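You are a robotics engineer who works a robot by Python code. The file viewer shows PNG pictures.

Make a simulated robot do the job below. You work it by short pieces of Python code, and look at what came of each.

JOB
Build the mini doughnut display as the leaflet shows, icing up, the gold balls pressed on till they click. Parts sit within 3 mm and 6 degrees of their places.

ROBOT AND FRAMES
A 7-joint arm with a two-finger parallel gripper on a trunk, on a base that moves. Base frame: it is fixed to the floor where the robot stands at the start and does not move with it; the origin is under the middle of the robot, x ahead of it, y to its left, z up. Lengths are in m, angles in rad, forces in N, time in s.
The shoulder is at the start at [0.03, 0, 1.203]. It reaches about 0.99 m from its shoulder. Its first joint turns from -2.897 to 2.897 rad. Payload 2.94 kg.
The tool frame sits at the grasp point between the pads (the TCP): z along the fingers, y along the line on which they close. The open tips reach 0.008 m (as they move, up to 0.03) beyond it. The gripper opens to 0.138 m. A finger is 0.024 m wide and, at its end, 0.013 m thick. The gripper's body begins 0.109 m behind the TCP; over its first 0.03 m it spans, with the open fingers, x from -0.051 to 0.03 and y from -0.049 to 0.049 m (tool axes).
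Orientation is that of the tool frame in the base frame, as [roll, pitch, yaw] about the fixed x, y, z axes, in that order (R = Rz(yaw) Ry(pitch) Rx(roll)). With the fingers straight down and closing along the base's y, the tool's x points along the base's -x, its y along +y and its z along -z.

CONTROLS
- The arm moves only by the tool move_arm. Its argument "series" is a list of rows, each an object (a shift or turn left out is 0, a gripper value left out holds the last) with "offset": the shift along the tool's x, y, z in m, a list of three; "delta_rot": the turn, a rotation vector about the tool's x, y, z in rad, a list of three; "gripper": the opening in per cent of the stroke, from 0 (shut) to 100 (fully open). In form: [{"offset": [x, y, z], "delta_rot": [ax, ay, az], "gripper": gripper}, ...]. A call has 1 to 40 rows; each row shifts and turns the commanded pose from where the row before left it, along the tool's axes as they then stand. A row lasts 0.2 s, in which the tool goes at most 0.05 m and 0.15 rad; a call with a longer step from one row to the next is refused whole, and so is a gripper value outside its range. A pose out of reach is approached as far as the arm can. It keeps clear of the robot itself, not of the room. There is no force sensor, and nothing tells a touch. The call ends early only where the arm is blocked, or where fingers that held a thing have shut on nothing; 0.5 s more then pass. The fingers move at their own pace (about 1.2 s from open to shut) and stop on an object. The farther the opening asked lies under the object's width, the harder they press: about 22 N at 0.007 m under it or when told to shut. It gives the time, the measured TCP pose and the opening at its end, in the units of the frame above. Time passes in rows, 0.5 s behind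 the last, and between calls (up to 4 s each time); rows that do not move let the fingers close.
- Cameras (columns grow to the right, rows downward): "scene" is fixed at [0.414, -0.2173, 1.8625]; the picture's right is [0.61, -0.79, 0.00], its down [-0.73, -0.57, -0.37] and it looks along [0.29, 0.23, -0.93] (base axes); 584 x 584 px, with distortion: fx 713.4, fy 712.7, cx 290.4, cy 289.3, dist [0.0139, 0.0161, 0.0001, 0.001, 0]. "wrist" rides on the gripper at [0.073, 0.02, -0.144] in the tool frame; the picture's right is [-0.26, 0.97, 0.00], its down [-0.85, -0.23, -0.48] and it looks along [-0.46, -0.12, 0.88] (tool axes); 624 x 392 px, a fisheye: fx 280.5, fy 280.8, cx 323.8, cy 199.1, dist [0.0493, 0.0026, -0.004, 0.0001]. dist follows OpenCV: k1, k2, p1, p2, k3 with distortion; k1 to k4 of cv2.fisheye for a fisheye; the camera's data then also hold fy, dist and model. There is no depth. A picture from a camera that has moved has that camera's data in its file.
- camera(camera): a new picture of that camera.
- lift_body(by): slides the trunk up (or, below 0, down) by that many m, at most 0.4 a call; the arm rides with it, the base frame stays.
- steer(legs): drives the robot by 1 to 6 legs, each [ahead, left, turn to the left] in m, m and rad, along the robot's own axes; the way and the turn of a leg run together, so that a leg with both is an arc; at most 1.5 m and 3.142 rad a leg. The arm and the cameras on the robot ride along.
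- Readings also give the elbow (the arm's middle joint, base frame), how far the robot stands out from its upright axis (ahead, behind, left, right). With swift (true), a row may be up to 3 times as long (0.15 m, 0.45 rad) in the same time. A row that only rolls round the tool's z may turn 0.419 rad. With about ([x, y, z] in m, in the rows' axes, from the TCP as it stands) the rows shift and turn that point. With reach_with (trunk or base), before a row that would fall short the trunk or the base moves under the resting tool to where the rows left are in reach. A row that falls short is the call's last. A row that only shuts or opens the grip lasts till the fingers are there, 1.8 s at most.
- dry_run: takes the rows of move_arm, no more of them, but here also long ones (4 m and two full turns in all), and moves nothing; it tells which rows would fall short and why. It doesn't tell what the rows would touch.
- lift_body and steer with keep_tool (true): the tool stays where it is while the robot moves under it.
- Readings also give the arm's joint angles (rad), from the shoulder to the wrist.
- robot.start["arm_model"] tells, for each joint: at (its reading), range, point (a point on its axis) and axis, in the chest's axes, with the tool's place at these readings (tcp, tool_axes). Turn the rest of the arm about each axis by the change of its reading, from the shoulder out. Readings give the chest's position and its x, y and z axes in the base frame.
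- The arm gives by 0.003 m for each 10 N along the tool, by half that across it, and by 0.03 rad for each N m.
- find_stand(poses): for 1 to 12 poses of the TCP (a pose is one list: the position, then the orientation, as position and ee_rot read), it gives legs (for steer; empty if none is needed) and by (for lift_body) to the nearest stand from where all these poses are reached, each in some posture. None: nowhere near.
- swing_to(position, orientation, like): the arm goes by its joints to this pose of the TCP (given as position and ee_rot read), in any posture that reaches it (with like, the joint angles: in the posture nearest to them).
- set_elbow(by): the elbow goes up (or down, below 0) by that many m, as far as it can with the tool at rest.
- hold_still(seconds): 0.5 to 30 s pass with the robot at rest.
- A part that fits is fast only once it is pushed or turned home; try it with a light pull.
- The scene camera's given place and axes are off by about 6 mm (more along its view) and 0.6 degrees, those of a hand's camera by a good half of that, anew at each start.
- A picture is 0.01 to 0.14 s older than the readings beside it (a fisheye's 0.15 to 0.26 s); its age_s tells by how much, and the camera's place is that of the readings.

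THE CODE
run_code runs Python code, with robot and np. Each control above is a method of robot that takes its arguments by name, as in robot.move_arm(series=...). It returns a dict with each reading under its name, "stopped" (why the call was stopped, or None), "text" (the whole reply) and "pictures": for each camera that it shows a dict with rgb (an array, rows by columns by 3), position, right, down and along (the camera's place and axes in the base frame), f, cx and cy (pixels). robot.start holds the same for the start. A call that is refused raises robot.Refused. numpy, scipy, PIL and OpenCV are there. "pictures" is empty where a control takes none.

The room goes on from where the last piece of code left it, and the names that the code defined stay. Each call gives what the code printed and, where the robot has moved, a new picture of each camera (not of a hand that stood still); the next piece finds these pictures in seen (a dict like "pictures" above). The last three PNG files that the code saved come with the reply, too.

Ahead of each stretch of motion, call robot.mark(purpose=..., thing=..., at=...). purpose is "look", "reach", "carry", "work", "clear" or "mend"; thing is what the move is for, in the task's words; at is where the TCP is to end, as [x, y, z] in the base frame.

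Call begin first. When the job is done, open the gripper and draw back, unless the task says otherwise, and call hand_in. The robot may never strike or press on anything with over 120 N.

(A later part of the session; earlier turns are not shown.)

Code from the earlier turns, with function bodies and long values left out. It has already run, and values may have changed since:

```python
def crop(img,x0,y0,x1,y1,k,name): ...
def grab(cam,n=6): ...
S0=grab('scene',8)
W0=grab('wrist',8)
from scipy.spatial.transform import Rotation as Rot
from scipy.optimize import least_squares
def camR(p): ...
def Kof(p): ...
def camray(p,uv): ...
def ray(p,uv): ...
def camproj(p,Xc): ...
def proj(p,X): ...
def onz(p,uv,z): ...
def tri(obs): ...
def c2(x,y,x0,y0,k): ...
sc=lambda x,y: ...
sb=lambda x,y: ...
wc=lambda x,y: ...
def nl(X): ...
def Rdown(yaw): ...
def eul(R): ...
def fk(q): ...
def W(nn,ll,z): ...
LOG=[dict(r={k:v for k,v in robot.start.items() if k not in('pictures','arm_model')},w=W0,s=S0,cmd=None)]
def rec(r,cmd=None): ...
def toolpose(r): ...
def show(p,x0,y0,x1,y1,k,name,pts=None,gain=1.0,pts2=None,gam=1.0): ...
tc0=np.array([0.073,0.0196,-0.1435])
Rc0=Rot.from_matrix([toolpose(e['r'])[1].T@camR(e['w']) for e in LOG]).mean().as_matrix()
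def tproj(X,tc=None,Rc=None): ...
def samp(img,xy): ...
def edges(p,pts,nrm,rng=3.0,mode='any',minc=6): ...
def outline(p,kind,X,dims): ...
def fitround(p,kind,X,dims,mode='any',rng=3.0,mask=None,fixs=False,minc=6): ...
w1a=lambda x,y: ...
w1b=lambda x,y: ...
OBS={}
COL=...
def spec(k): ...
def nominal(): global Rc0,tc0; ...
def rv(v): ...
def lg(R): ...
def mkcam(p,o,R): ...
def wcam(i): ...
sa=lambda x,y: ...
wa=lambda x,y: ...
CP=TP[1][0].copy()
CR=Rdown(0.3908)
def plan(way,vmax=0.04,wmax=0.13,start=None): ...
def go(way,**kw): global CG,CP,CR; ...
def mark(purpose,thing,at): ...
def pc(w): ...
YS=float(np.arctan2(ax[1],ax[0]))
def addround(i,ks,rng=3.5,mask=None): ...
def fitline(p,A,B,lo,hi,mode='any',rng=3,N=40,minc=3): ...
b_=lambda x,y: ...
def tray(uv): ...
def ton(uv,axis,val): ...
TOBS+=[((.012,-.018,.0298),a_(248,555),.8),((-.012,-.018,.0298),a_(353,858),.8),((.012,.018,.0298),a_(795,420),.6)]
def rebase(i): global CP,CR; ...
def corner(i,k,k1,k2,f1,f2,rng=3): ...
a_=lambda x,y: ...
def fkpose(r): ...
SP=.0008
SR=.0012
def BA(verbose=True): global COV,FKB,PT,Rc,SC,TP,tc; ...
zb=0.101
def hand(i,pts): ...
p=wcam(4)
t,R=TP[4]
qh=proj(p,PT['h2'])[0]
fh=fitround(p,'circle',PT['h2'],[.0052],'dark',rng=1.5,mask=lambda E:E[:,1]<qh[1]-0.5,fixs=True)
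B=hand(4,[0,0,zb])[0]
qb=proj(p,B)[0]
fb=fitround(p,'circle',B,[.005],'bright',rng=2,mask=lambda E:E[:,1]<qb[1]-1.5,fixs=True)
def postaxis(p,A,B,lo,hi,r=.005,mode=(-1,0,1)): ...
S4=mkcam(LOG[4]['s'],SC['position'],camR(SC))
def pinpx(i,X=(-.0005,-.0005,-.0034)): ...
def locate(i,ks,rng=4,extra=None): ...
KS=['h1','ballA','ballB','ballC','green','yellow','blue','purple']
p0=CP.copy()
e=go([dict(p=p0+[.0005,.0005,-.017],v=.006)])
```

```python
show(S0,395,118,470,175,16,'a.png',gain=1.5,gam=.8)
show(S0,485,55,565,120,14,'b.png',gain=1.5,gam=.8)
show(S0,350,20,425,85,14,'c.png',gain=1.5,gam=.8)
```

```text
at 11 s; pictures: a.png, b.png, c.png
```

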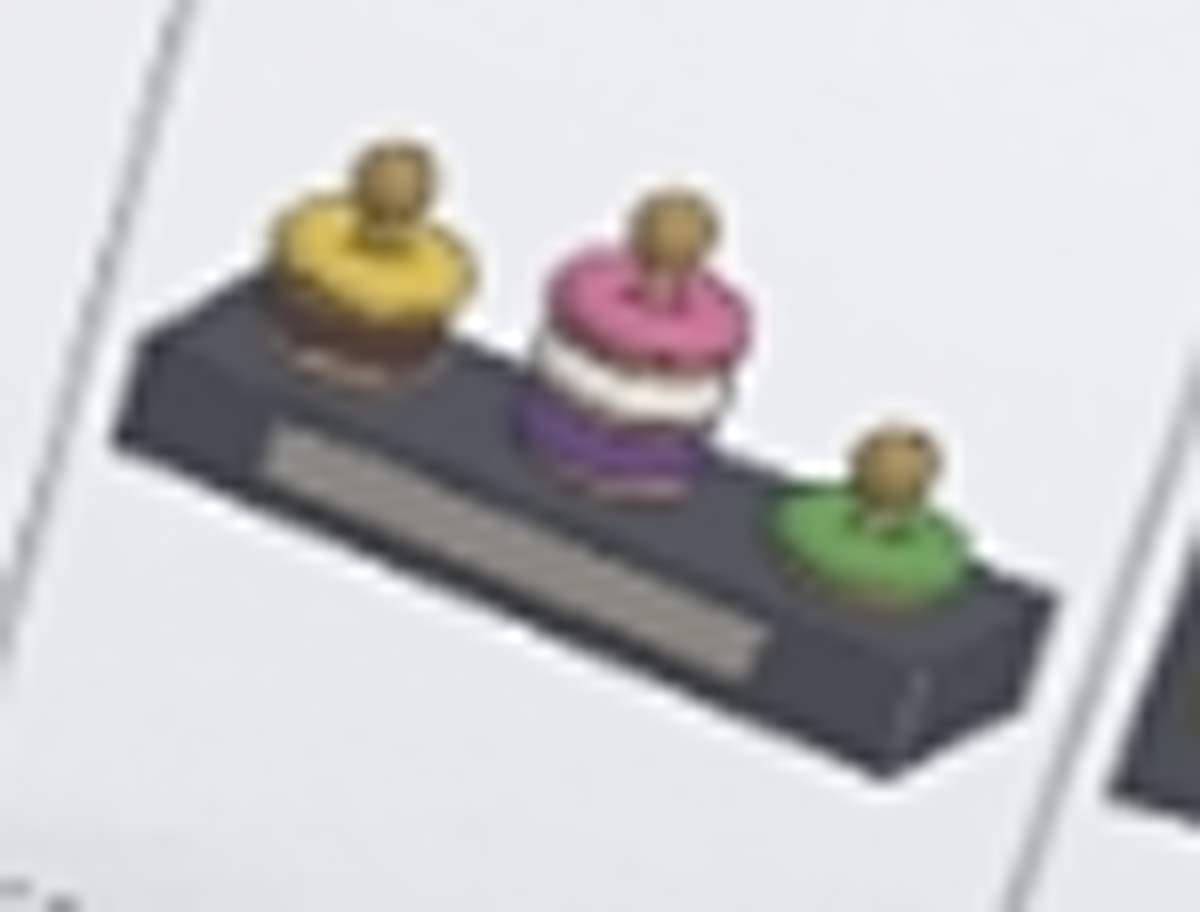

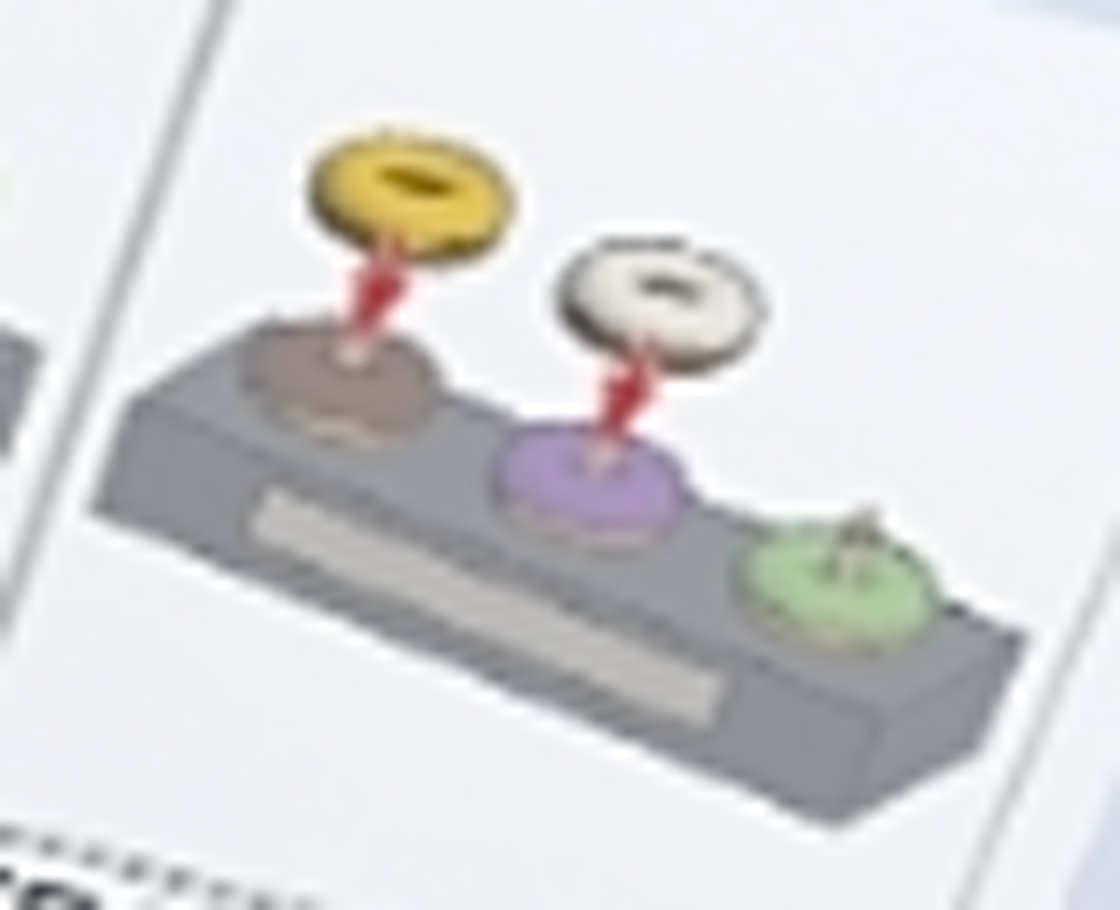

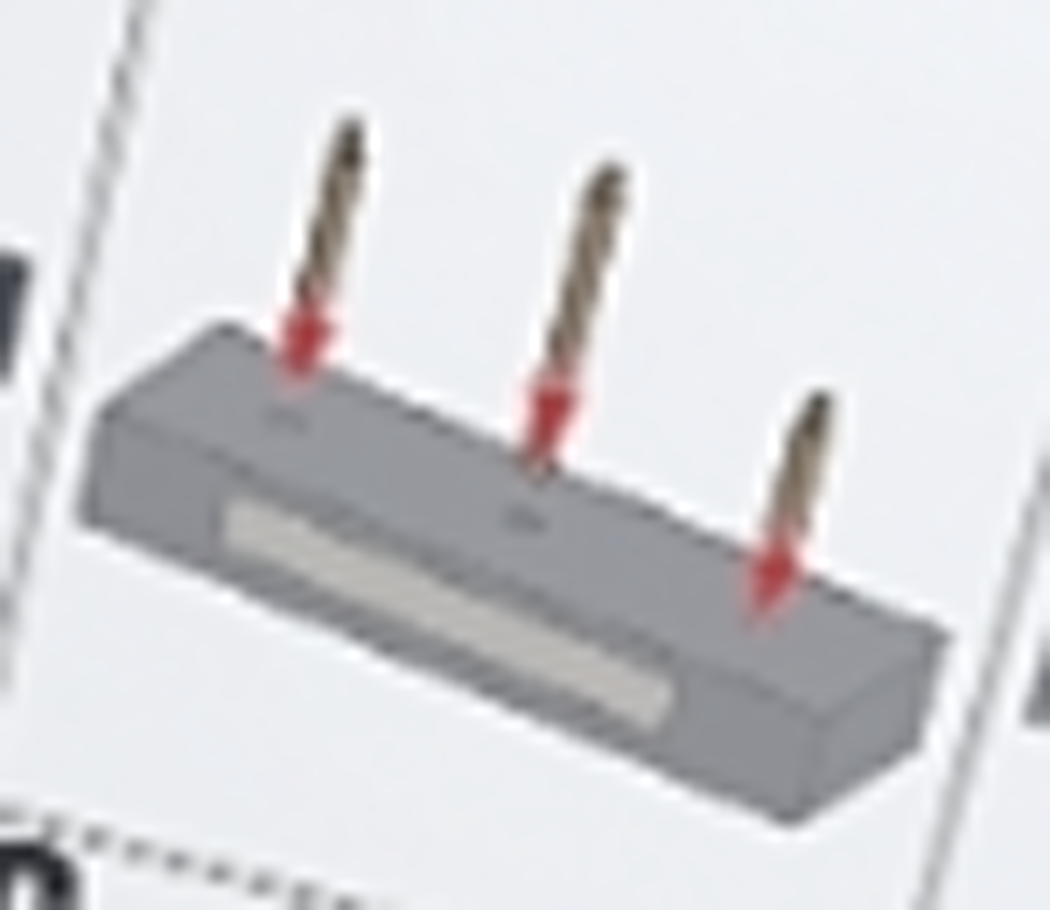

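```python
p0=CP.copy()
mark('work','long post',TP[6][0])
e=go([dict(p=p0+[0,-.0002,-.005],v=.003)])
locate(7,KS)
print(pinpx(6),pinpx(7))
```

```text
LOG 7
time: 11.6
position: [0.7021, -0.0002, 0.9819]
ee_rot: [3.136, 0.001, -2.764]
gripper_width: 0.0099
joint angles: [0.22, 0.489, 0.188, 1.99, -0.133, 0.674, 0.065]
elbow: [0.4784, -0.1035, 1.5049]
joints allow a turn about the tool's z of: [4.014, -3.84]
trunk travel left (down, up): [-0.423, 0.031]
robot x, y, heading: [0.2583, -0.1555, 0.39]
stands out: [0.521, 0.283, 0.283, 0.283]
chest position: [0.2556, -0.1559, 1.203]
chest axes: [[0.9245, 0.3811, 0.0009], [-0.3811, 0.9245, -0.0001], [-0.0008, -0.0002, 1.0]]
rows 2 stopped None cmd [0.7009 0.0005 0.9744] err mm [ 1.2 -0.7  7.5] cam-err mm [ 0.3 -1.4  7.9] rot err mrad [ 5.6  1.1 -3.4]
7 h1 [ 0.  -0.3  0. ] 5.38 72 0.06
7 ballA [-0.1 -1.2  0. ] 11.69 70 0.12
7 ballB [1.  0.8 0. ] 11.74 65 0.1
7 ballC [ 0.6 -0.5  0. ] 12.01 62 0.23
7 green [ 0.2 -0.6  0. ] 28.81 66 0.15
7 yellow [0.5 0.7 0. ] 28.78 70 0.13
7 blue [0.5 1.3 0. ] 28.79 65 0.15
7 purple [0.4 2.5 0. ] 28.24 65 0.08
located 7 [ 0.7011 -0.0001  0.9809] vs cmd mm [ 0.2 -0.6  6.5] mrad [ 4.7  0.3 -2. ] vs reading [-1.   0.1 -1. ] fk-cmd [-0.4 -1.4  7.5] cost 11.0
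(array([326.065, 198.443]), np.float64(0.0026095412091830263), 72) (array([325.9613, 200.2066]), np.float64(0.0026015013703677447), 72)
at 12 s; pictures: scene, wrist
```

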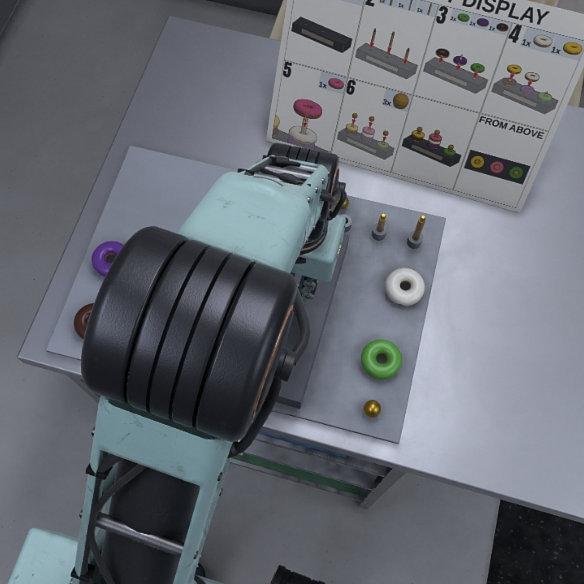

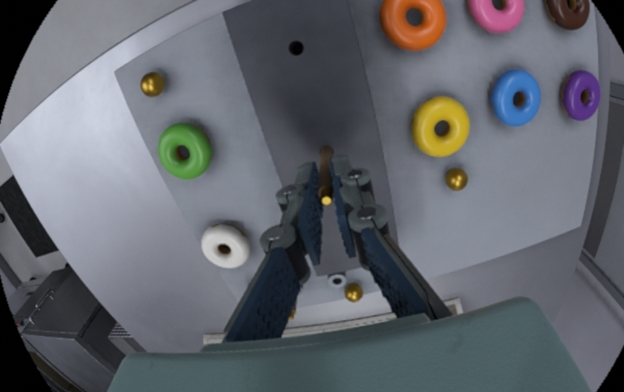

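```python
print([e['w']['age_s'] for e in LOG])
def balls(p,i):
    q=mkcam(p,wcam(i)['position'],camR(wcam(i))); q['f32']=p.get('f32',p['rgb'].astype(float))
    return np.array([fitround(q,'sphere',PT[k],[.012],[0,0,1])['uv'] for k in('ballA','ballB','ballC')]).ravel().round(2)
print(balls(LOG[6]['w'],6));print(balls(LOG[7]['w'],7));print(balls(seen['wrist'],7),seen['wrist']['position'],LOG[7]['w']['position'])
for j in range(3):
    g_=grab('wrist',1);print(balls(g_,7),g_['position'],g_['age_s'])
d=np.clip(128+3*(LOG[7]['w']['f32']-LOG[6]['w']['f32']),0,255);show({'f32':d,'rgb':d},0,0,624,392,2,'a.png')
d=np.clip(128+3*(LOG[7]['s']['f32']-LOG[6]['s']['f32']),0,255);show({'f32':d,'rgb':d},0,100,584,584,2,'b.png')
```

```text
[0.249, 0.22, 0.232, 0.245, 0.24, 0.237, 0.251, 0.233]
[155.11  83.87 453.97 178.04 352.62 290.46]
[151.96  84.09 455.99 178.79 353.25 291.92]
[152.01  84.06 455.96 178.79 353.24 292.01] [ 0.6263 -0.0101  1.1258] [ 0.6263 -0.0101  1.1258]
[151.97  84.1  456.02 178.82 353.23 291.85] [ 0.6263 -0.0101  1.1258] 0.233
[151.98  84.09 455.98 178.79 353.21 291.82] [ 0.6263 -0.0101  1.1258] 0.233
[151.94  84.11 455.94 178.77 353.23 291.86] [ 0.6263 -0.0101  1.1258] 0.233
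at 12 s; pictures: a.png, b.png
```

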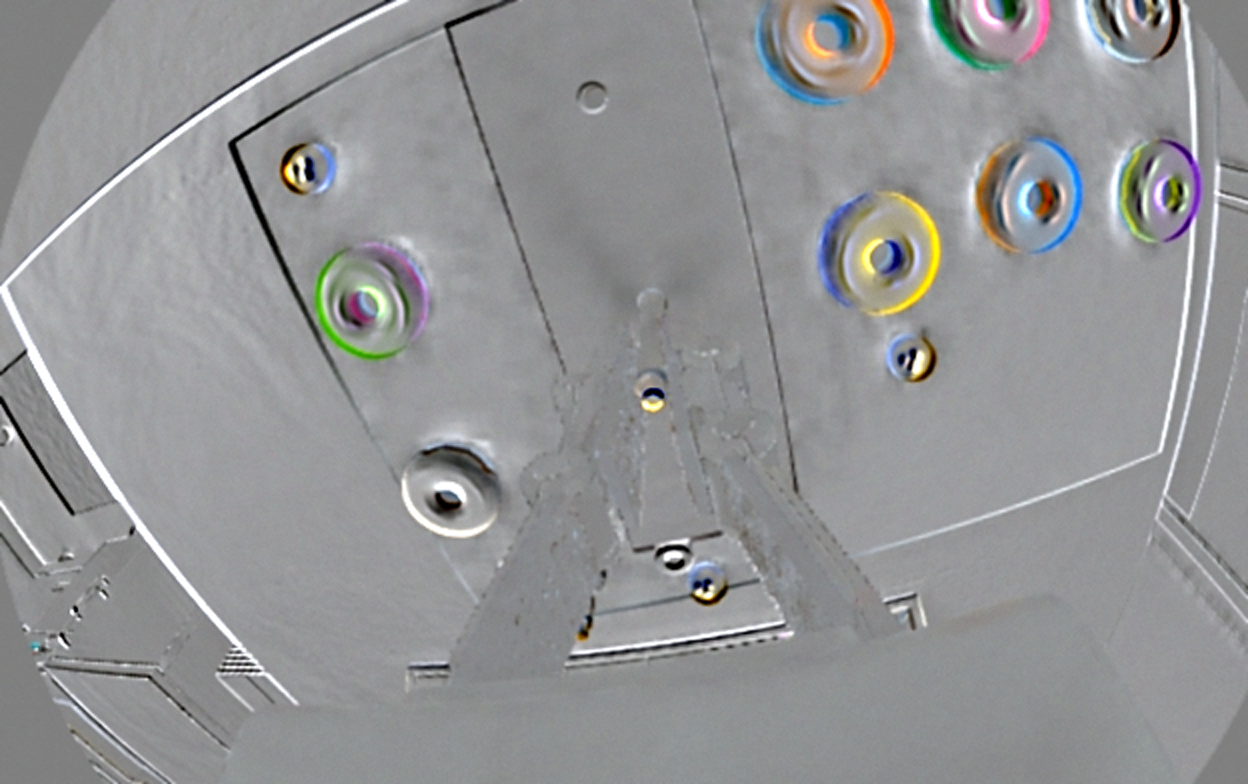

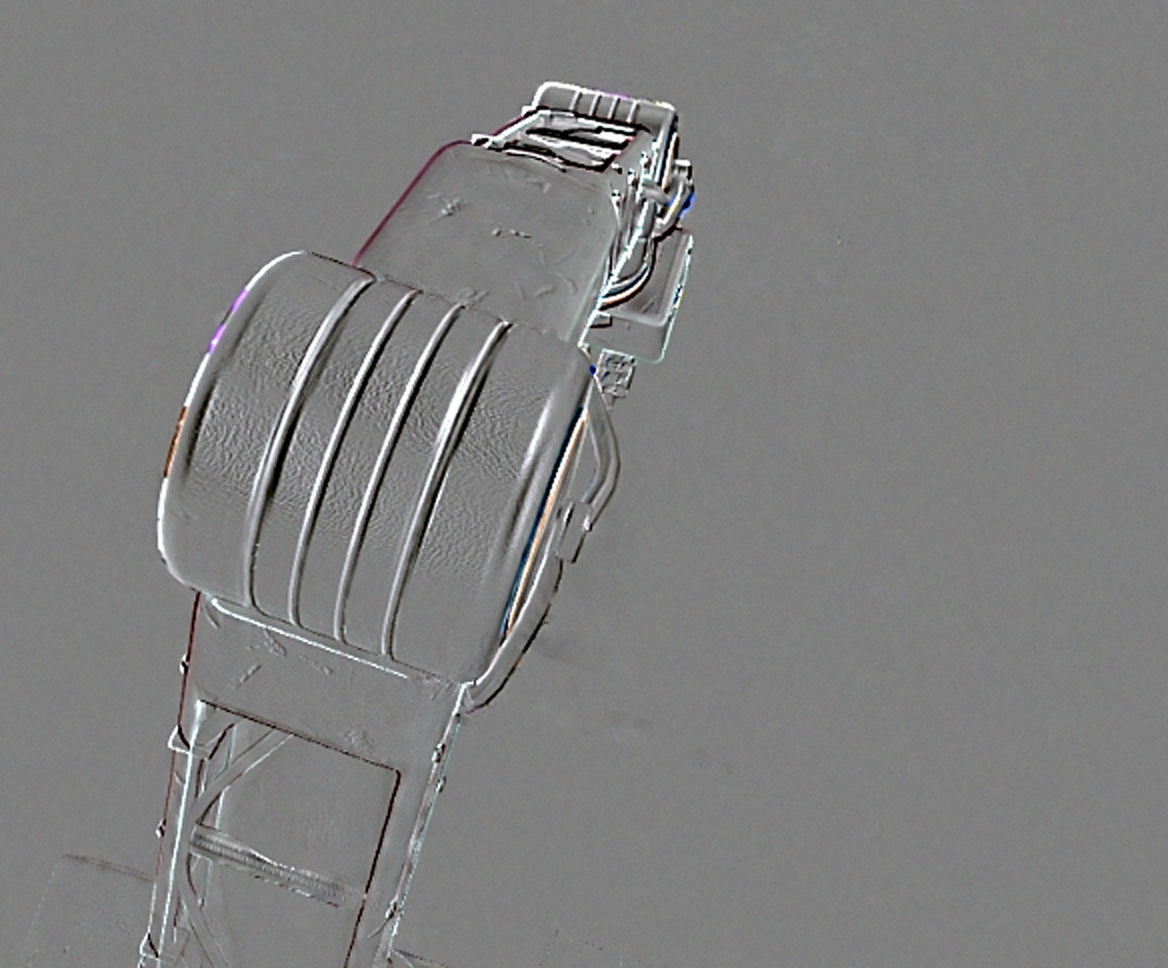

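```python
import inspect
LOOSE={2:4,4:4,5:3,6:4}
def BA(verbose=True):
    global PT,tc,Rc,SC,TP,COV,FKB
    nominal()
    names=sorted({k for _,k in OBS}); ims=sorted({i for i,_ in OBS if i!='s'})
    X0={k:PT[k].copy() for k in names}
    Rs=camR(S0); base={i:toolpose(LOG[i]['r']) for i in ims}; FK={i:fkpose(LOG[i]['r']) for i in ims}
    byim={i:[k for ii,k in OBS if ii==i] for i in ims+['s']}
    UV={i:np.array([OBS[(i,k)][0] for k in byim[i]]) for i in byim};SG={i:np.array([OBS[(i,k)][1] for k in byim[i]])[:,None] for i in byim}
    rc={i:lg(camR(LOG[i]['w'])@Rc0.T@base[i][1].T) for i in ims}; rf={i:lg(FK[i][1]@base[i][1].T) for i in ims}
    def un(v):
        v=v*1e-3; Rr=Rot.from_rotvec(v[12:12+6*len(ims)].reshape(-1,6)[:,3:]).as_matrix()
        tp={i:(base[i][0]+v[12+6*a:15+6*a],Rr[a]@base[i][1]) for a,i in enumerate(ims)}
        o=12+6*len(ims); pt={k:X0[k]+v[o+3*a:o+3*a+3] for a,k in enumerate(names)}
        return S0['position']+v[0:3],rv(v[3:6])@Rs,tc0+v[6:9],rv(v[9:12])@Rc0,tp,pt
    TX=np.array([t[0] for t in TOBS]);TU=np.array([t[1] for t in TOBS]);TS=np.array([t[2] for t in TOBS])[:,None]
    def f(v,det=False):
        so,sR,tc_,Rc_,tp,pt=un(v); out=[v[0:3]/5,v[3:6]/8,v[6:9]/2.5,v[9:12]/5,v[-3:]/1.];D={}
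        for a,i in enumerate(ims+['s']):
            if i=='s': o,R,p=so,sR,S0
            else:
                t,Rt=tp[i];o=t+Rt@tc_;R=Rt@Rc_;p=W0;w=v[15+6*a:18+6*a]*1e-3
                out.append(np.r_[(t-base[i][0])/SP,w/SR,(t+Rt@tc0-LOG[i]['w']['position'])/SP,(w-rc[i])/SR,(t-FK[i][0]-v[-3:]*1e-3)/.001,(w-rf[i])/.0015]/LOOSE.get(i,1))
            ks=byim[i]; q=camproj(p,(np.array([pt[k] for k in ks])-o)@R)-UV[i]
            out.append((q/SG[i]).ravel()); D[i]=dict(zip(ks,q))
        q=tproj(TX,tc_,Rc_)-TU;D['tool']=dict(enumerate(q));out.append((q/TS).ravel())
        for grp,sg in ((['h1','h2','h3']+[k for k in names if k.startswith('c_')],.00005),(['ballA','ballB','ballC'],.0001),([k for k in COL],.0004),([k for k in names if k.startswith('cup')],.0001)):
            if len(grp)>1: z=np.array([pt[k][2] for k in grp]);out.append((z-z.mean())/sg)
        out.append((pt['h1']+pt['h3']-2*pt['h2'])/.0001); out.append([(pt['pinL']+pt['pinS']-2*pt['pinM'])[2]/.0002])
        return D if det else np.concatenate(out)
    o=least_squares(f,np.zeros(15+6*len(ims)+3*len(names)),loss='soft_l1',f_scale=2,ftol=1e-5)
    so,sR,tc,Rc,tp,pt=un(o.x); TP.update(tp); SC=mkcam(S0,so,sR); PT={**PT,**pt}; FKB=o.x[-3:]*1e-3
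    COV=np.linalg.inv(o.jac.T@o.jac); sd=np.sqrt(np.diag(COV))
    print('scene',o.x[:6].round(1),'wrist',o.x[6:12].round(1),sd[6:12].round(1),'cost',round(o.cost,1),len(o.fun)-len(o.x),'fkb',o.x[-3:].round(1))
    if verbose:
        for a,i in enumerate(ims): print(i,o.x[12+6*a:18+6*a].round(1),TP[i][0],(lg(TP[i][1]@Rdown(YS).T)*1e3).round(1))
        for a,k in enumerate(names): print(k,PT[k],sd[12+6*len(ims)+3*a:][:3].round(1))
    for i,d in f(o.x,True).items():
        bad={k:q.round(1).tolist() for k,q in d.items() if np.abs(q).max()>.8}
        if bad: print('res',i,bad)
LOG[7]['w']['age_s']
BA()
CR=rv([0.0,0.003,-0.001])@CR
M=(PT['pinM']+PT['cupM'])/2; g=np.array([M[0],M[1],PT['pinM'][2]-.002])
p0=CP.copy()
mark('clear','long post',p0+[0,0,.056])
rows,(CP,CR,CG)=plan([dict(p=p0+[0,0,.006]),dict(g=pc(.03)),dict(p=p0+[0,0,.056],v=.03)])
r=robot.move_arm(series=rows);print(r['stopped'],r['position'],r['gripper_width'])
mark('reach','medium post',g)
e=go([dict(p=g+[-.015,.005,.062],yaw=YS,v=.045),dict(p=g+[0,0,.042]),dict(p=g+[0,0,.008],v=.02),dict(p=g),dict()])
locate(8,['h3','white','ballC'])
show(e['w'],230,0,560,260,4,'a.png',proj(wcam(8),np.array(list(PT.values()))),gam=.7)
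```

```text
scene [ 4.9  1.6 -7.6  2.3  0.8  5.4] wrist [-0.5 -1.3  0.4  1.5  0.1 -1.7] [0.3 0.3 0.5 1.5 1.3 1.4] cost 33.8 279 fkb [-0.4  0.3  0.6]
0 [ 0.4  0.1 -0.8  0.7  1.5  0.2] [ 0.3823 -0.0949  1.1337] [   0.2   -0.4 -381.2]
1 [ 0.2 -0.2 -0.5 -1.3  0.2 -0.5] [ 0.6473 -0.0982  1.1341] [-0.3 -0.5 10.1]
2 [-1.4 -1.   1.2 -0.3  2.5 -2. ] [0.8656 0.0348 1.018 ] [-1.6  7.4 -1.4]
3 [ 1.2 -0.1  0.   0.2 -0.4 -0.3] [0.8635 0.0331 0.9671] [-1.9 -7.7 -0.7]
4 [ 0.1 -0.6  3.2  1.5 -0.3  0.1] [ 0.7002 -0.001   1.0179] [ 1.7  6.3 -2.3]
5 [-0.8  0.3  1.9  2.5 -1.7 -0.3] [ 0.7007 -0.001   0.9986] [ 2.7  4.9 -2.7]
6 [ 0.   1.   3.2 -1.2 -1.1  1.7] [0.7005 0.0004 0.9865] [-0.3  3.6 -0.7]
7 [-1.  -0.1 -0.1 -0.9 -0.5  1.1] [ 0.7011 -0.0003  0.9818] [ 4.7  0.6 -2.3]
ballA [ 0.6563 -0.1694  0.8776] [0.5 0.5 0.8]
ballB [0.7208 0.1378 0.8776] [0.5 0.5 0.8]
ballC [0.8899 0.0583 0.8776] [0.8 0.5 0.8]
blue [0.6259 0.1789 0.8796] [0.6 0.7 1. ]
brown [0.5099 0.221  0.8795] [0.6 0.8 1. ]
c_FL [0.8043 0.0901 0.9069] [0.6 0.5 0.8]
c_FR [0.8382 0.0066 0.9069] [0.6 0.5 0.8]
cupL [0.8637 0.033  0.8849] [0.8 0.6 1.3]
cupM [ 0.9075 -0.0685  0.8849] [0.9 0.6 1.3]
cupS [ 0.8856 -0.0178  0.8849] [0.9 0.6 1.3]
green [ 0.7217 -0.138   0.8796] [0.6 0.5 0.9]
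h1 [ 0.6213 -0.0318  0.9069] [0.4 0.4 0.8]
h2 [ 0.7003 -0.0001  0.9069] [0.5 0.4 0.8]
h3 [0.7794 0.0316 0.9069] [0.5 0.4 0.8]
orange [0.5797 0.0587 0.8796] [0.5 0.5 0.9]
pinL [0.864  0.0332 0.9706] [0.8 0.5 1.4]
pinM [ 0.9076 -0.0682  0.9493] [0.9 0.6 1. ]
pinS [ 0.8862 -0.0178  0.9279] [0.8 0.5 1.3]
pink [0.5438 0.1339 0.8796] [0.6 0.7 1. ]
purple [0.5982 0.2714 0.8797] [0.6 0.9 1. ]
white [ 0.8339 -0.1009  0.8796] [0.8 0.7 1. ]
yellow [0.6708 0.104  0.8797] [0.5 0.5 1. ]
res s {'c_FR': [-1.1, 0.1]}
res tool {4: [1.1, -0.3], 5: [1.0, 0.4]}
None [0.6992, 0.0016, 1.0318] 0.0298
LOG 8
time: 15.4
position: [0.9087, -0.0696, 0.9493]
ee_rot: [3.136, -0.001, -2.764]
gripper_width: 0.0298
joint angles: [0.349, 0.965, 0.138, 1.178, -0.129, 1.007, -0.188]
elbow: [0.6025, -0.1248, 1.3807]
joints allow a turn about the tool's z of: [3.665, -3.142]
trunk travel left (down, up): [-0.423, 0.031]
robot x, y, heading: [0.2583, -0.1555, 0.39]
stands out: [0.686, 0.283, 0.283, 0.283]
chest position: [0.2573, -0.1557, 1.2027]
chest axes: [[0.9245, 0.3811, 0.0], [-0.3811, 0.9245, 0.0], [0.0, 0.0, 1.0]]
rows 10 stopped None cmd [ 0.9076 -0.0683  0.9473] err mm [ 1.1 -1.3  2. ] cam-err mm [ 1.2 -1.8  1.5] rot err mrad [ 4.8  3.  -3.4]
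8 h3 [ 0.3 -1.1  0. ] 5.28 72 0.07
8 white [-0.5  0.3  0. ] 28.66 72 0.13
8 ballC [-0.8 -1.   0. ] 11.48 71 0.12
located 8 [ 0.9086 -0.0692  0.9508] vs cmd mm [ 1.  -0.8  3.6] mrad [ 4.4  1.7 -3.1] vs reading [-0.1  0.4  1.5] fk-cmd [ 0.7 -0.8  2.8] cost 8.4
at 15 s; pictures: scene, wrist, a.png
```

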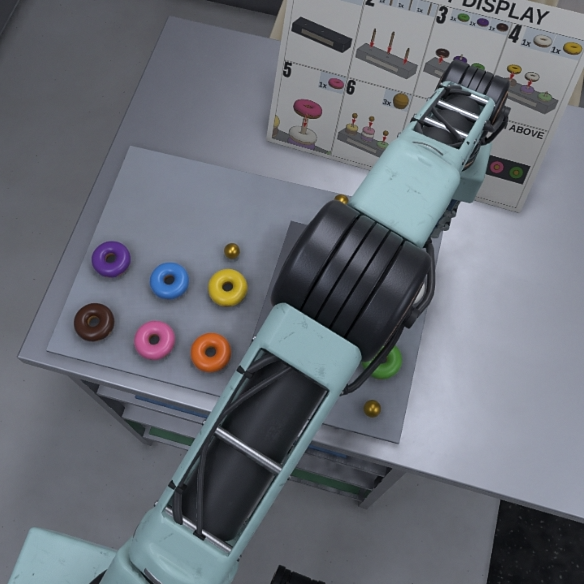

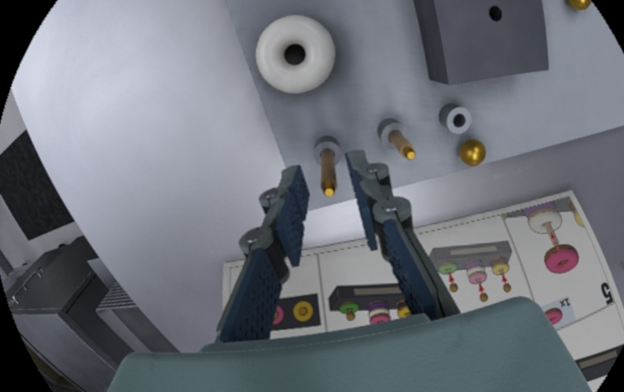

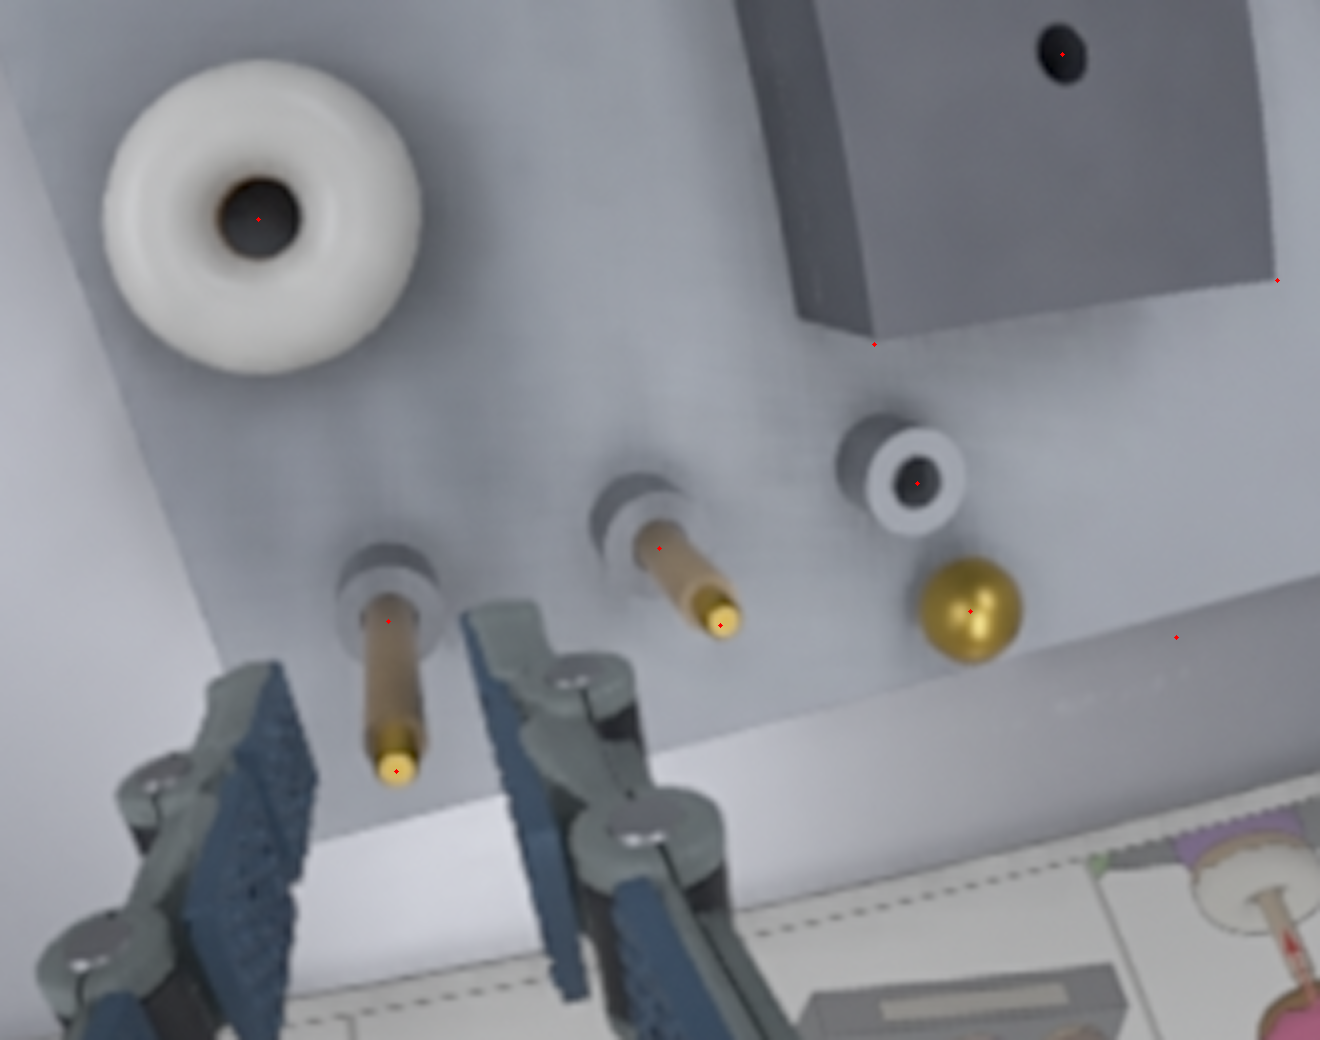

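```python
a_=lambda x,y:np.array(c2(x,y,230,0,4))
p=wcam(8)
for k in('pinM','pinS'):
    f=fitround(p,'circle',PT[k],[.0028],'bright',rng=2.5); print(k,f['uv'],f['n'],f['r']); OBS[(8,k)]=(f['uv'],.25)
f=fitround(p,'circle',PT['cupL'],[.0053],'dark',rng=2.5);OBS[(8,'cupL')]=(f['uv'],.15)
OBS[(8,'cupM')]=(a_(389,617),.5)
corner(8,'c_FL','c_FR','c_NL',.5,.15);corner(8,'c_FR','c_FL','c_NR',.9,.15)
OBS.pop(('s','c_FR'));LOOSE[8]=1.5
BA()
p=wcam(8)
ex=(PT['h3']-PT['h1']);ex/=np.linalg.norm(ex);ey=np.array([-ex[1],ex[0],0])
print('half',(PT['c_FL']-PT['h2'])@ex,(PT['c_FL']-PT['h2'])@ey,(PT['c_FR']-PT['h2'])@ey)
zs=np.linspace(.85,.88,301);X=PT['c_FR'];er=[np.linalg.norm(proj(p,[X[0],X[1],z])[0]-a_(799,319)) for z in zs];print('mat z',zs[np.argmin(er)],min(er))
def lab(sg): return np.array([PT['h2']+ex*a+ey*sg*.0455+[0,0,z] for a in np.linspace(-.078,.078,9) for z in(-.01,-.03)])
show(p,390,0,480,100,8,'a.png',proj(p,lab(-1)),gam=.7)
w=dict(W0);m_=W0['f32'].mean(2,keepdims=True);w['f32']=m_+3*(W0['f32']-m_)
show(w,350,195,470,320,8,'b.png',proj(wcam(0),lab(1)[[0,-1]]),gam=.7)
```

```text
pinM [328.6656 191.5491] 72 0.0023124338853967807
pinS [410.384  154.8206] 72 0.0023457587520384253
8 c_FL [-0.4 -0.1] 0.05 0.07
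8 c_FR [ 0.1 -0.2] 0.06 0.05
scene [ 5.5  1.  -7.3  3.   1.7  4.9] wrist [-0.7 -1.4  0.2  0.7  1.  -1.3] [0.3 0.3 0.5 1.4 1.2 1.3] cost 36.0 307 fkb [-0.3  0.3  0.6]
0 [ 0.3  0.1 -0.8  0.8  1.6  0.2] [ 0.3822 -0.0949  1.1337] [   0.3   -0.4 -381.2]
1 [ 0.3 -0.2 -0.6 -1.2  0.2 -0.5] [ 0.6474 -0.0982  1.134 ] [-0.3 -0.5 10.1]
2 [-1.3 -1.1  0.7 -0.1  2.7 -2.5] [0.8657 0.0347 1.0175] [-1.4  7.6 -1.9]
3 [ 1.2 -0.2 -0.3  0.3 -0.3 -0.6] [0.8635 0.033  0.9668] [-1.7 -7.6 -1. ]
4 [ 0.1 -0.5  3.1  1.5 -0.3  0.1] [ 0.7002 -0.0009  1.0178] [ 1.7  6.3 -2.3]
5 [-0.8  0.3  1.8  2.5 -1.6 -0.3] [ 0.7007 -0.001   0.9985] [ 2.6  4.9 -2.7]
6 [ 0.   1.   3.  -1.3 -1.2  1.6] [0.7005 0.0004 0.9863] [-0.4  3.5 -0.8]
7 [-1.1 -0.1 -0.2 -0.8 -0.5  1. ] [ 0.701  -0.0003  0.9817] [ 4.7  0.7 -2.4]
8 [ 0.   0.2  1.6 -0.6 -1.1  1. ] [ 0.9087 -0.0694  0.9509] [ 4.2  1.9 -2.4]
ballA [ 0.6561 -0.1694  0.8774] [0.5 0.5 0.8]
ballB [0.7208 0.1379 0.8774] [0.5 0.5 0.8]
ballC [0.8897 0.0583 0.8774] [0.6 0.5 0.8]
blue [0.6258 0.1791 0.8795] [0.5 0.7 0.9]
brown [0.5099 0.2213 0.8793] [0.6 0.8 0.9]
c_FL [0.8043 0.0901 0.9065] [0.5 0.5 0.7]
c_FR [0.8381 0.0066 0.9065] [0.6 0.4 0.7]
cupL [0.8637 0.033  0.8844] [0.6 0.5 0.9]
cupM [ 0.9071 -0.0686  0.8844] [0.7 0.5 0.9]
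cupS [ 0.8856 -0.0179  0.8844] [0.7 0.5 0.9]
green [ 0.7216 -0.138   0.8794] [0.6 0.5 0.9]
h1 [ 0.6212 -0.0318  0.9065] [0.4 0.4 0.7]
h2 [ 0.7003 -0.0001  0.9065] [0.4 0.4 0.7]
h3 [0.7794 0.0316 0.9065] [0.5 0.4 0.7]
orange [0.5795 0.0588 0.8795] [0.5 0.5 0.9]
pinL [0.8643 0.0332 0.9695] [0.7 0.5 1.1]
pinM [ 0.9075 -0.0683  0.9488] [0.7 0.5 0.9]
pinS [ 0.8857 -0.0178  0.9281] [0.6 0.4 0.8]
pink [0.5437 0.1341 0.8794] [0.6 0.7 1. ]
purple [0.5982 0.2717 0.8795] [0.6 0.9 0.9]
white [ 0.8337 -0.1008  0.8794] [0.7 0.6 0.9]
yellow [0.6707 0.1041 0.8795] [0.5 0.5 0.9]
res tool {4: [1.1, -0.3], 5: [1.0, 0.4]}
half 0.13012357382256018 0.044976410463857176 -0.045066259103253285
mat z 0.8683 0.779724546279772
at 15 s; pictures: a.png, b.png
```

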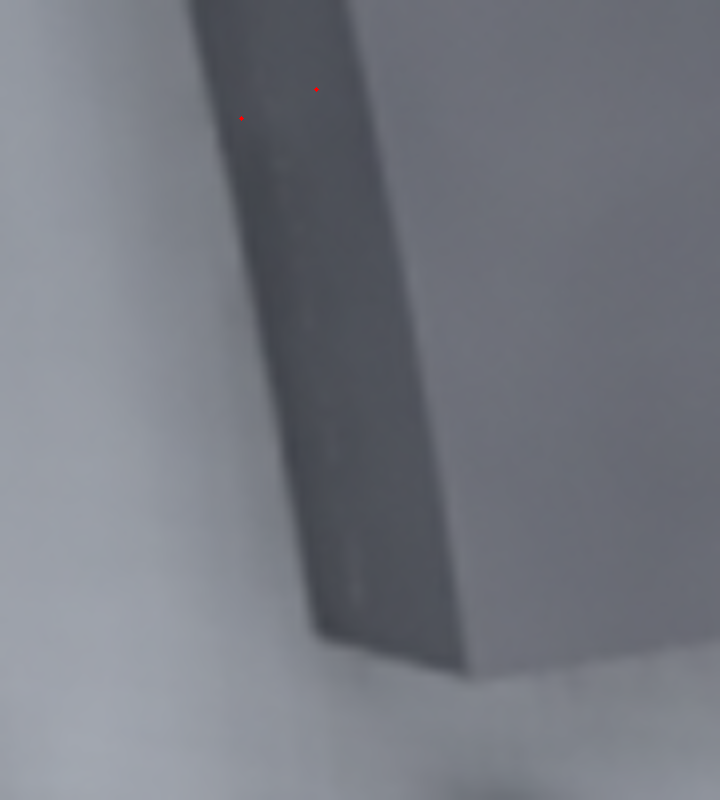

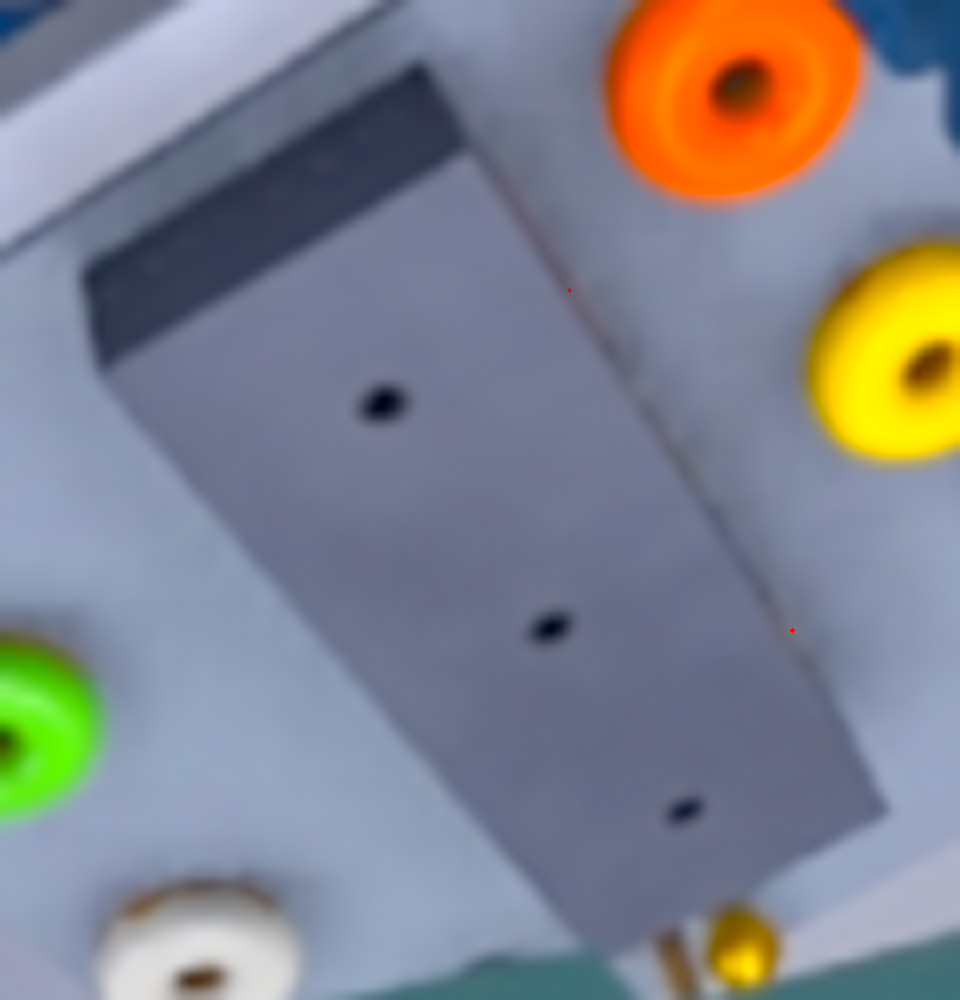

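```python
CP=np.array([0.9087,-0.0694,0.9502]); CR=rv([.003,.0015,-.002])@CR
M=(PT['pinM']*.7+PT['cupM']*.3); g=np.array([M[0],M[1],PT['pinM'][2]-.002])
mark('reach','medium post',g)
e=go([dict(p=g,yaw=YS,g=pc(.018)),dict(g=0)])
def ex9():
    corner(9,'c_FL','c_FR','c_NL',.5,.15);corner(9,'c_FR','c_FL','c_NR',.9,.15)
    f=fitround(wcam(9),'circle',PT['cupL'],[.0053],'dark',rng=3.5);OBS[(9,'cupL')]=(f['uv'],.15)
locate(9,['h3','white','ballC'],extra=ex9)
t,R=TP[9]; pinT=R.T@(PT['pinM']-t); print(pinT,R.T@(PT['cupM']-t)); q=pinpx(9,pinT); print(q,ton(q[0],2,pinT[2]))
zb=t[2]-0.8665;print(zb)
if abs(e['r']['gripper_width']-.01)<.002:
    h=PT['h3'];mark('carry','medium post',[h[0],h[1],h[2]+zb-0.022]);p0=CP.copy()
    e=go([dict(p=p0+[0,0,.026],v=.013),dict(p=p0+[-.003,.002,.056]),dict(p=p0+[-.03,.023,.072]),dict(p=[h[0]+.01,h[1]-.008,p0[2]+.072],v=.045),dict(p=[h[0],h[1],h[2]+zb+.02],v=.02),dict(p=[h[0],h[1],h[2]+zb+.005],v=.008),dict(n=2)])
    locate(10,['ballB','ballC','white','green','yellow'])
    show(e['w'],285,105,365,215,9,'a.png',gam=.7)
```

```text
LOG 9
time: 16.1
position: [0.9064, -0.0678, 0.946]
ee_rot: [3.14, 0.001, -2.754]
gripper_width: 0.0101
joint angles: [0.347, 0.967, 0.14, 1.185, -0.131, 0.998, -0.194]
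elbow: [0.5983, -0.1286, 1.3793]
joints allow a turn about the tool's z of: [3.665, -3.142]
trunk travel left (down, up): [-0.423, 0.031]
robot x, y, heading: [0.2583, -0.1555, 0.39]
stands out: [0.685, 0.283, 0.283, 0.283]
chest position: [0.2573, -0.1557, 1.2027]
chest axes: [[0.9245, 0.3811, 0.0], [-0.3811, 0.9245, 0.0], [0.0, 0.0, 1.0]]
rows 2 stopped None cmd [ 0.9074 -0.0684  0.9468] err mm [-1.   0.6 -0.8] cam-err mm [ 0.6  0.5 -0.8] rot err mrad [ 1.9 -0.3  6.6]
9 h3 [-0.   1.2  0. ] 5.35 72 0.05
9 white [0.1 0.9 0. ] 28.99 72 0.1
9 ballC [0.2 1.2 0. ] 11.65 66 0.1
9 c_FL [0.8 0.5] 0.04 0.06
9 c_FR [1.5 0.5] 0.06 0.05
located 9 [ 0.9072 -0.0683  0.9457] vs cmd mm [-0.3  0.1 -1.1] mrad [3.4 0.9 7.1] vs reading [ 0.8 -0.5 -0.3] fk-cmd [-0.4  1.5 -0.1] cost 7.6
[-0.0003 -0.0002 -0.0031] [ 0.0002 -0.0005  0.0613]
(array([326.9296, 198.296 ]), np.float64(0.0023480411612772445), 57) [-0.0006 -0.     -0.0031]
0.07920041800950162
LOG 10
time: 18.6
position: [0.7783, 0.032, 0.989]
ee_rot: [3.141, 0.0, -2.754]
gripper_width: 0.0101
joint angles: [0.176, 0.646, 0.176, 1.669, -0.141, 0.841, 0.061]
elbow: [0.5205, -0.0869, 1.4681]
joints allow a turn about the tool's z of: [3.84, -3.665]
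trunk travel left (down, up): [-0.423, 0.031]
robot x, y, heading: [0.2583, -0.1555, 0.39]
stands out: [0.605, 0.283, 0.283, 0.283]
chest position: [0.2572, -0.1558, 1.2022]
chest axes: [[0.9245, 0.3811, 0.0001], [-0.3811, 0.9245, 0.0], [-0.0001, -0.0001, 1.0]]
rows 12 stopped None cmd [0.7794 0.0316 0.9907] err mm [-1.1  0.4 -1.7] cam-err mm [-0.4 -0.6 -1.3] rot err mrad [0.5 0.2 6.6]
10 ballB [-0.6 -0.9  0. ] 11.65 72 0.06
10 ballC [-0.6 -0.7  0. ] 11.63 50 0.16
10 white [-0.6 -0.7  0. ] 28.83 61 0.15
10 green [-0.3 -0.6  0. ] 28.5 62 0.17
10 yellow [-0.3 -0.9  0. ] 28.52 67 0.12
located 10 [0.7788 0.0328 0.9895] vs cmd mm [-0.6  1.1 -1.2] mrad [0.9 1.  7. ] vs reading [0.5 0.8 0.5] fk-cmd [-1.7  1.2 -1.4] cost 4.3
at 19 s; pictures: scene, wrist, a.png
```

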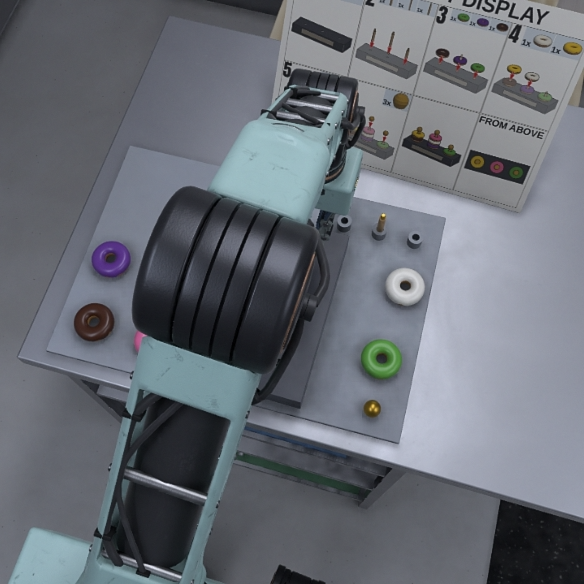

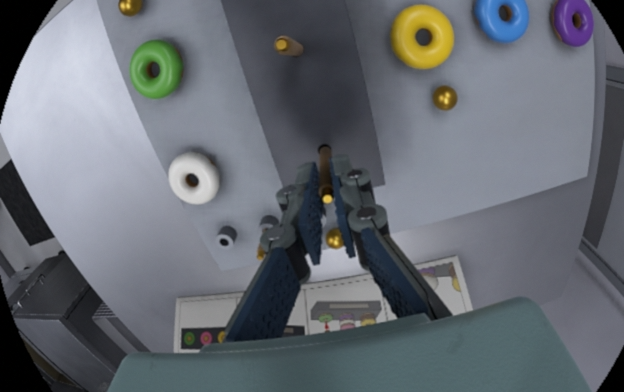

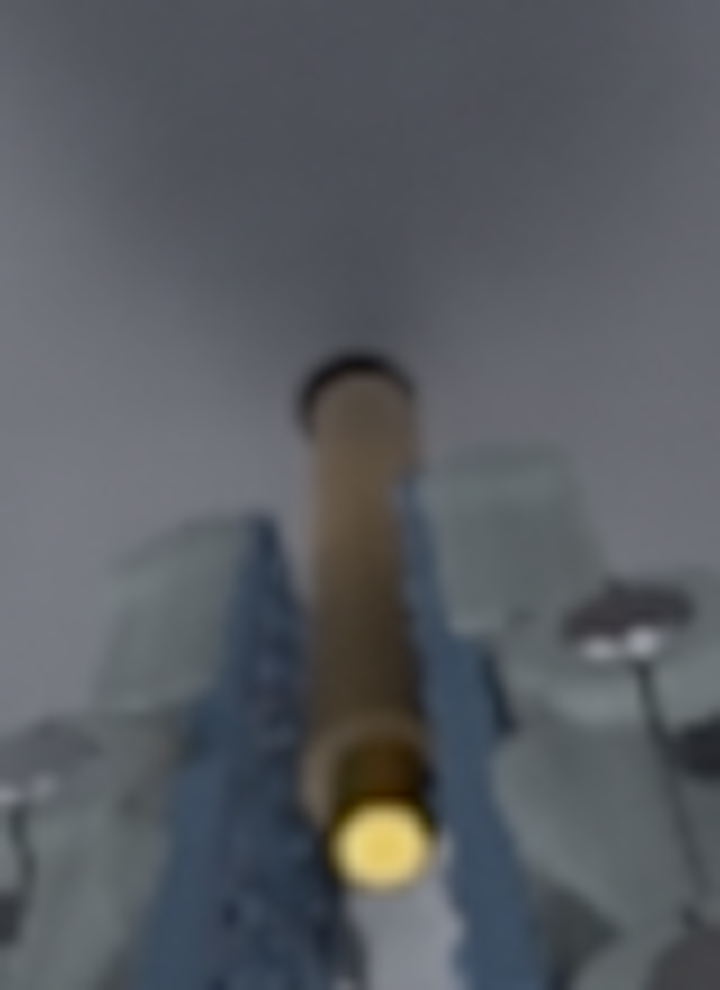

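```python
def footcheck(i,hk,zb):
    p=wcam(i);t,R=TP[i];H=PT[hk];qh=proj(p,H)[0]
    fh=fitround(p,'circle',H,[.0054],'dark',rng=1.5,mask=lambda E:E[:,1]<qh[1]-0.5,fixs=True,minc=4); print('hole seen - known',((fh['X']-H)*1e3).round(2),fh['n'])
    B=hand(i,[0,0,zb])[0]; qb=proj(p,B)[0]
    fb=fitround(p,'circle',B,[.0049],'bright',rng=2.5,mask=lambda E:E[:,1]<qb[1]-1.0,fixs=True,minc=4); print('foot - hole',((fb['X']-H)*1e3).round(2),'in tool',R.T@(fb['X']-t),fb['n'])
    sd,a=postaxis(p,hand(i,[0,0,0])[0],B,.85,.99); print('tool axis foot - hole',((B-H)*1e3).round(2),'side',sd,a.round(2),'=> sideways',(B-H)@sd*1e3+a[-5:].mean())
    x,y=int(qh[0]),int(qh[1]);show(p,x-20,y-18,x+20,y+22,18,'a.png',outline(p,'circle',H,[.0055])[0],pts2=outline(p,'circle',fb['X'],[.005])[0],gam=.7)
    return fb['X']-H
d=footcheck(10,'h3',zb); q=pinpx(10,pinT); print(q,ton(q[0],2,pinT[2]))
p=wcam(10);f=fitround(p,'circle',np.array([*PT['h2'][:2],.988]),[.0028],'bright',rng=4);print(f['X'],f['r'],f['n'])
show(p,265,25,315,70,14,'b.png',f['E'],pts2=outline(p,'circle',PT['h2'],[.0055])[0],gam=.7)
```

```text
hole seen - known [-0.14  0.08  0.  ] 32
foot - hole [0.42 0.32 3.76] in tool [-0.0007 -0.0012  0.0792] 24
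tool axis foot - hole [-0.64  1.2   3.76] side [ 0.1443 -0.9895 -0.001 ] [0.93 0.83 0.77 0.75 0.76 0.8  0.85 0.9  0.94 0.98 1.02 1.06] => sideways -0.3047641705266677
(array([326.9686, 198.5845]), np.float64(0.0026006498442300518), 72) [-0.0008 -0.0001 -0.0031]
[0.7001 0.0001 0.988 ] 0.0024086249575412176 72
at 19 s; pictures: a.png, b.png
```

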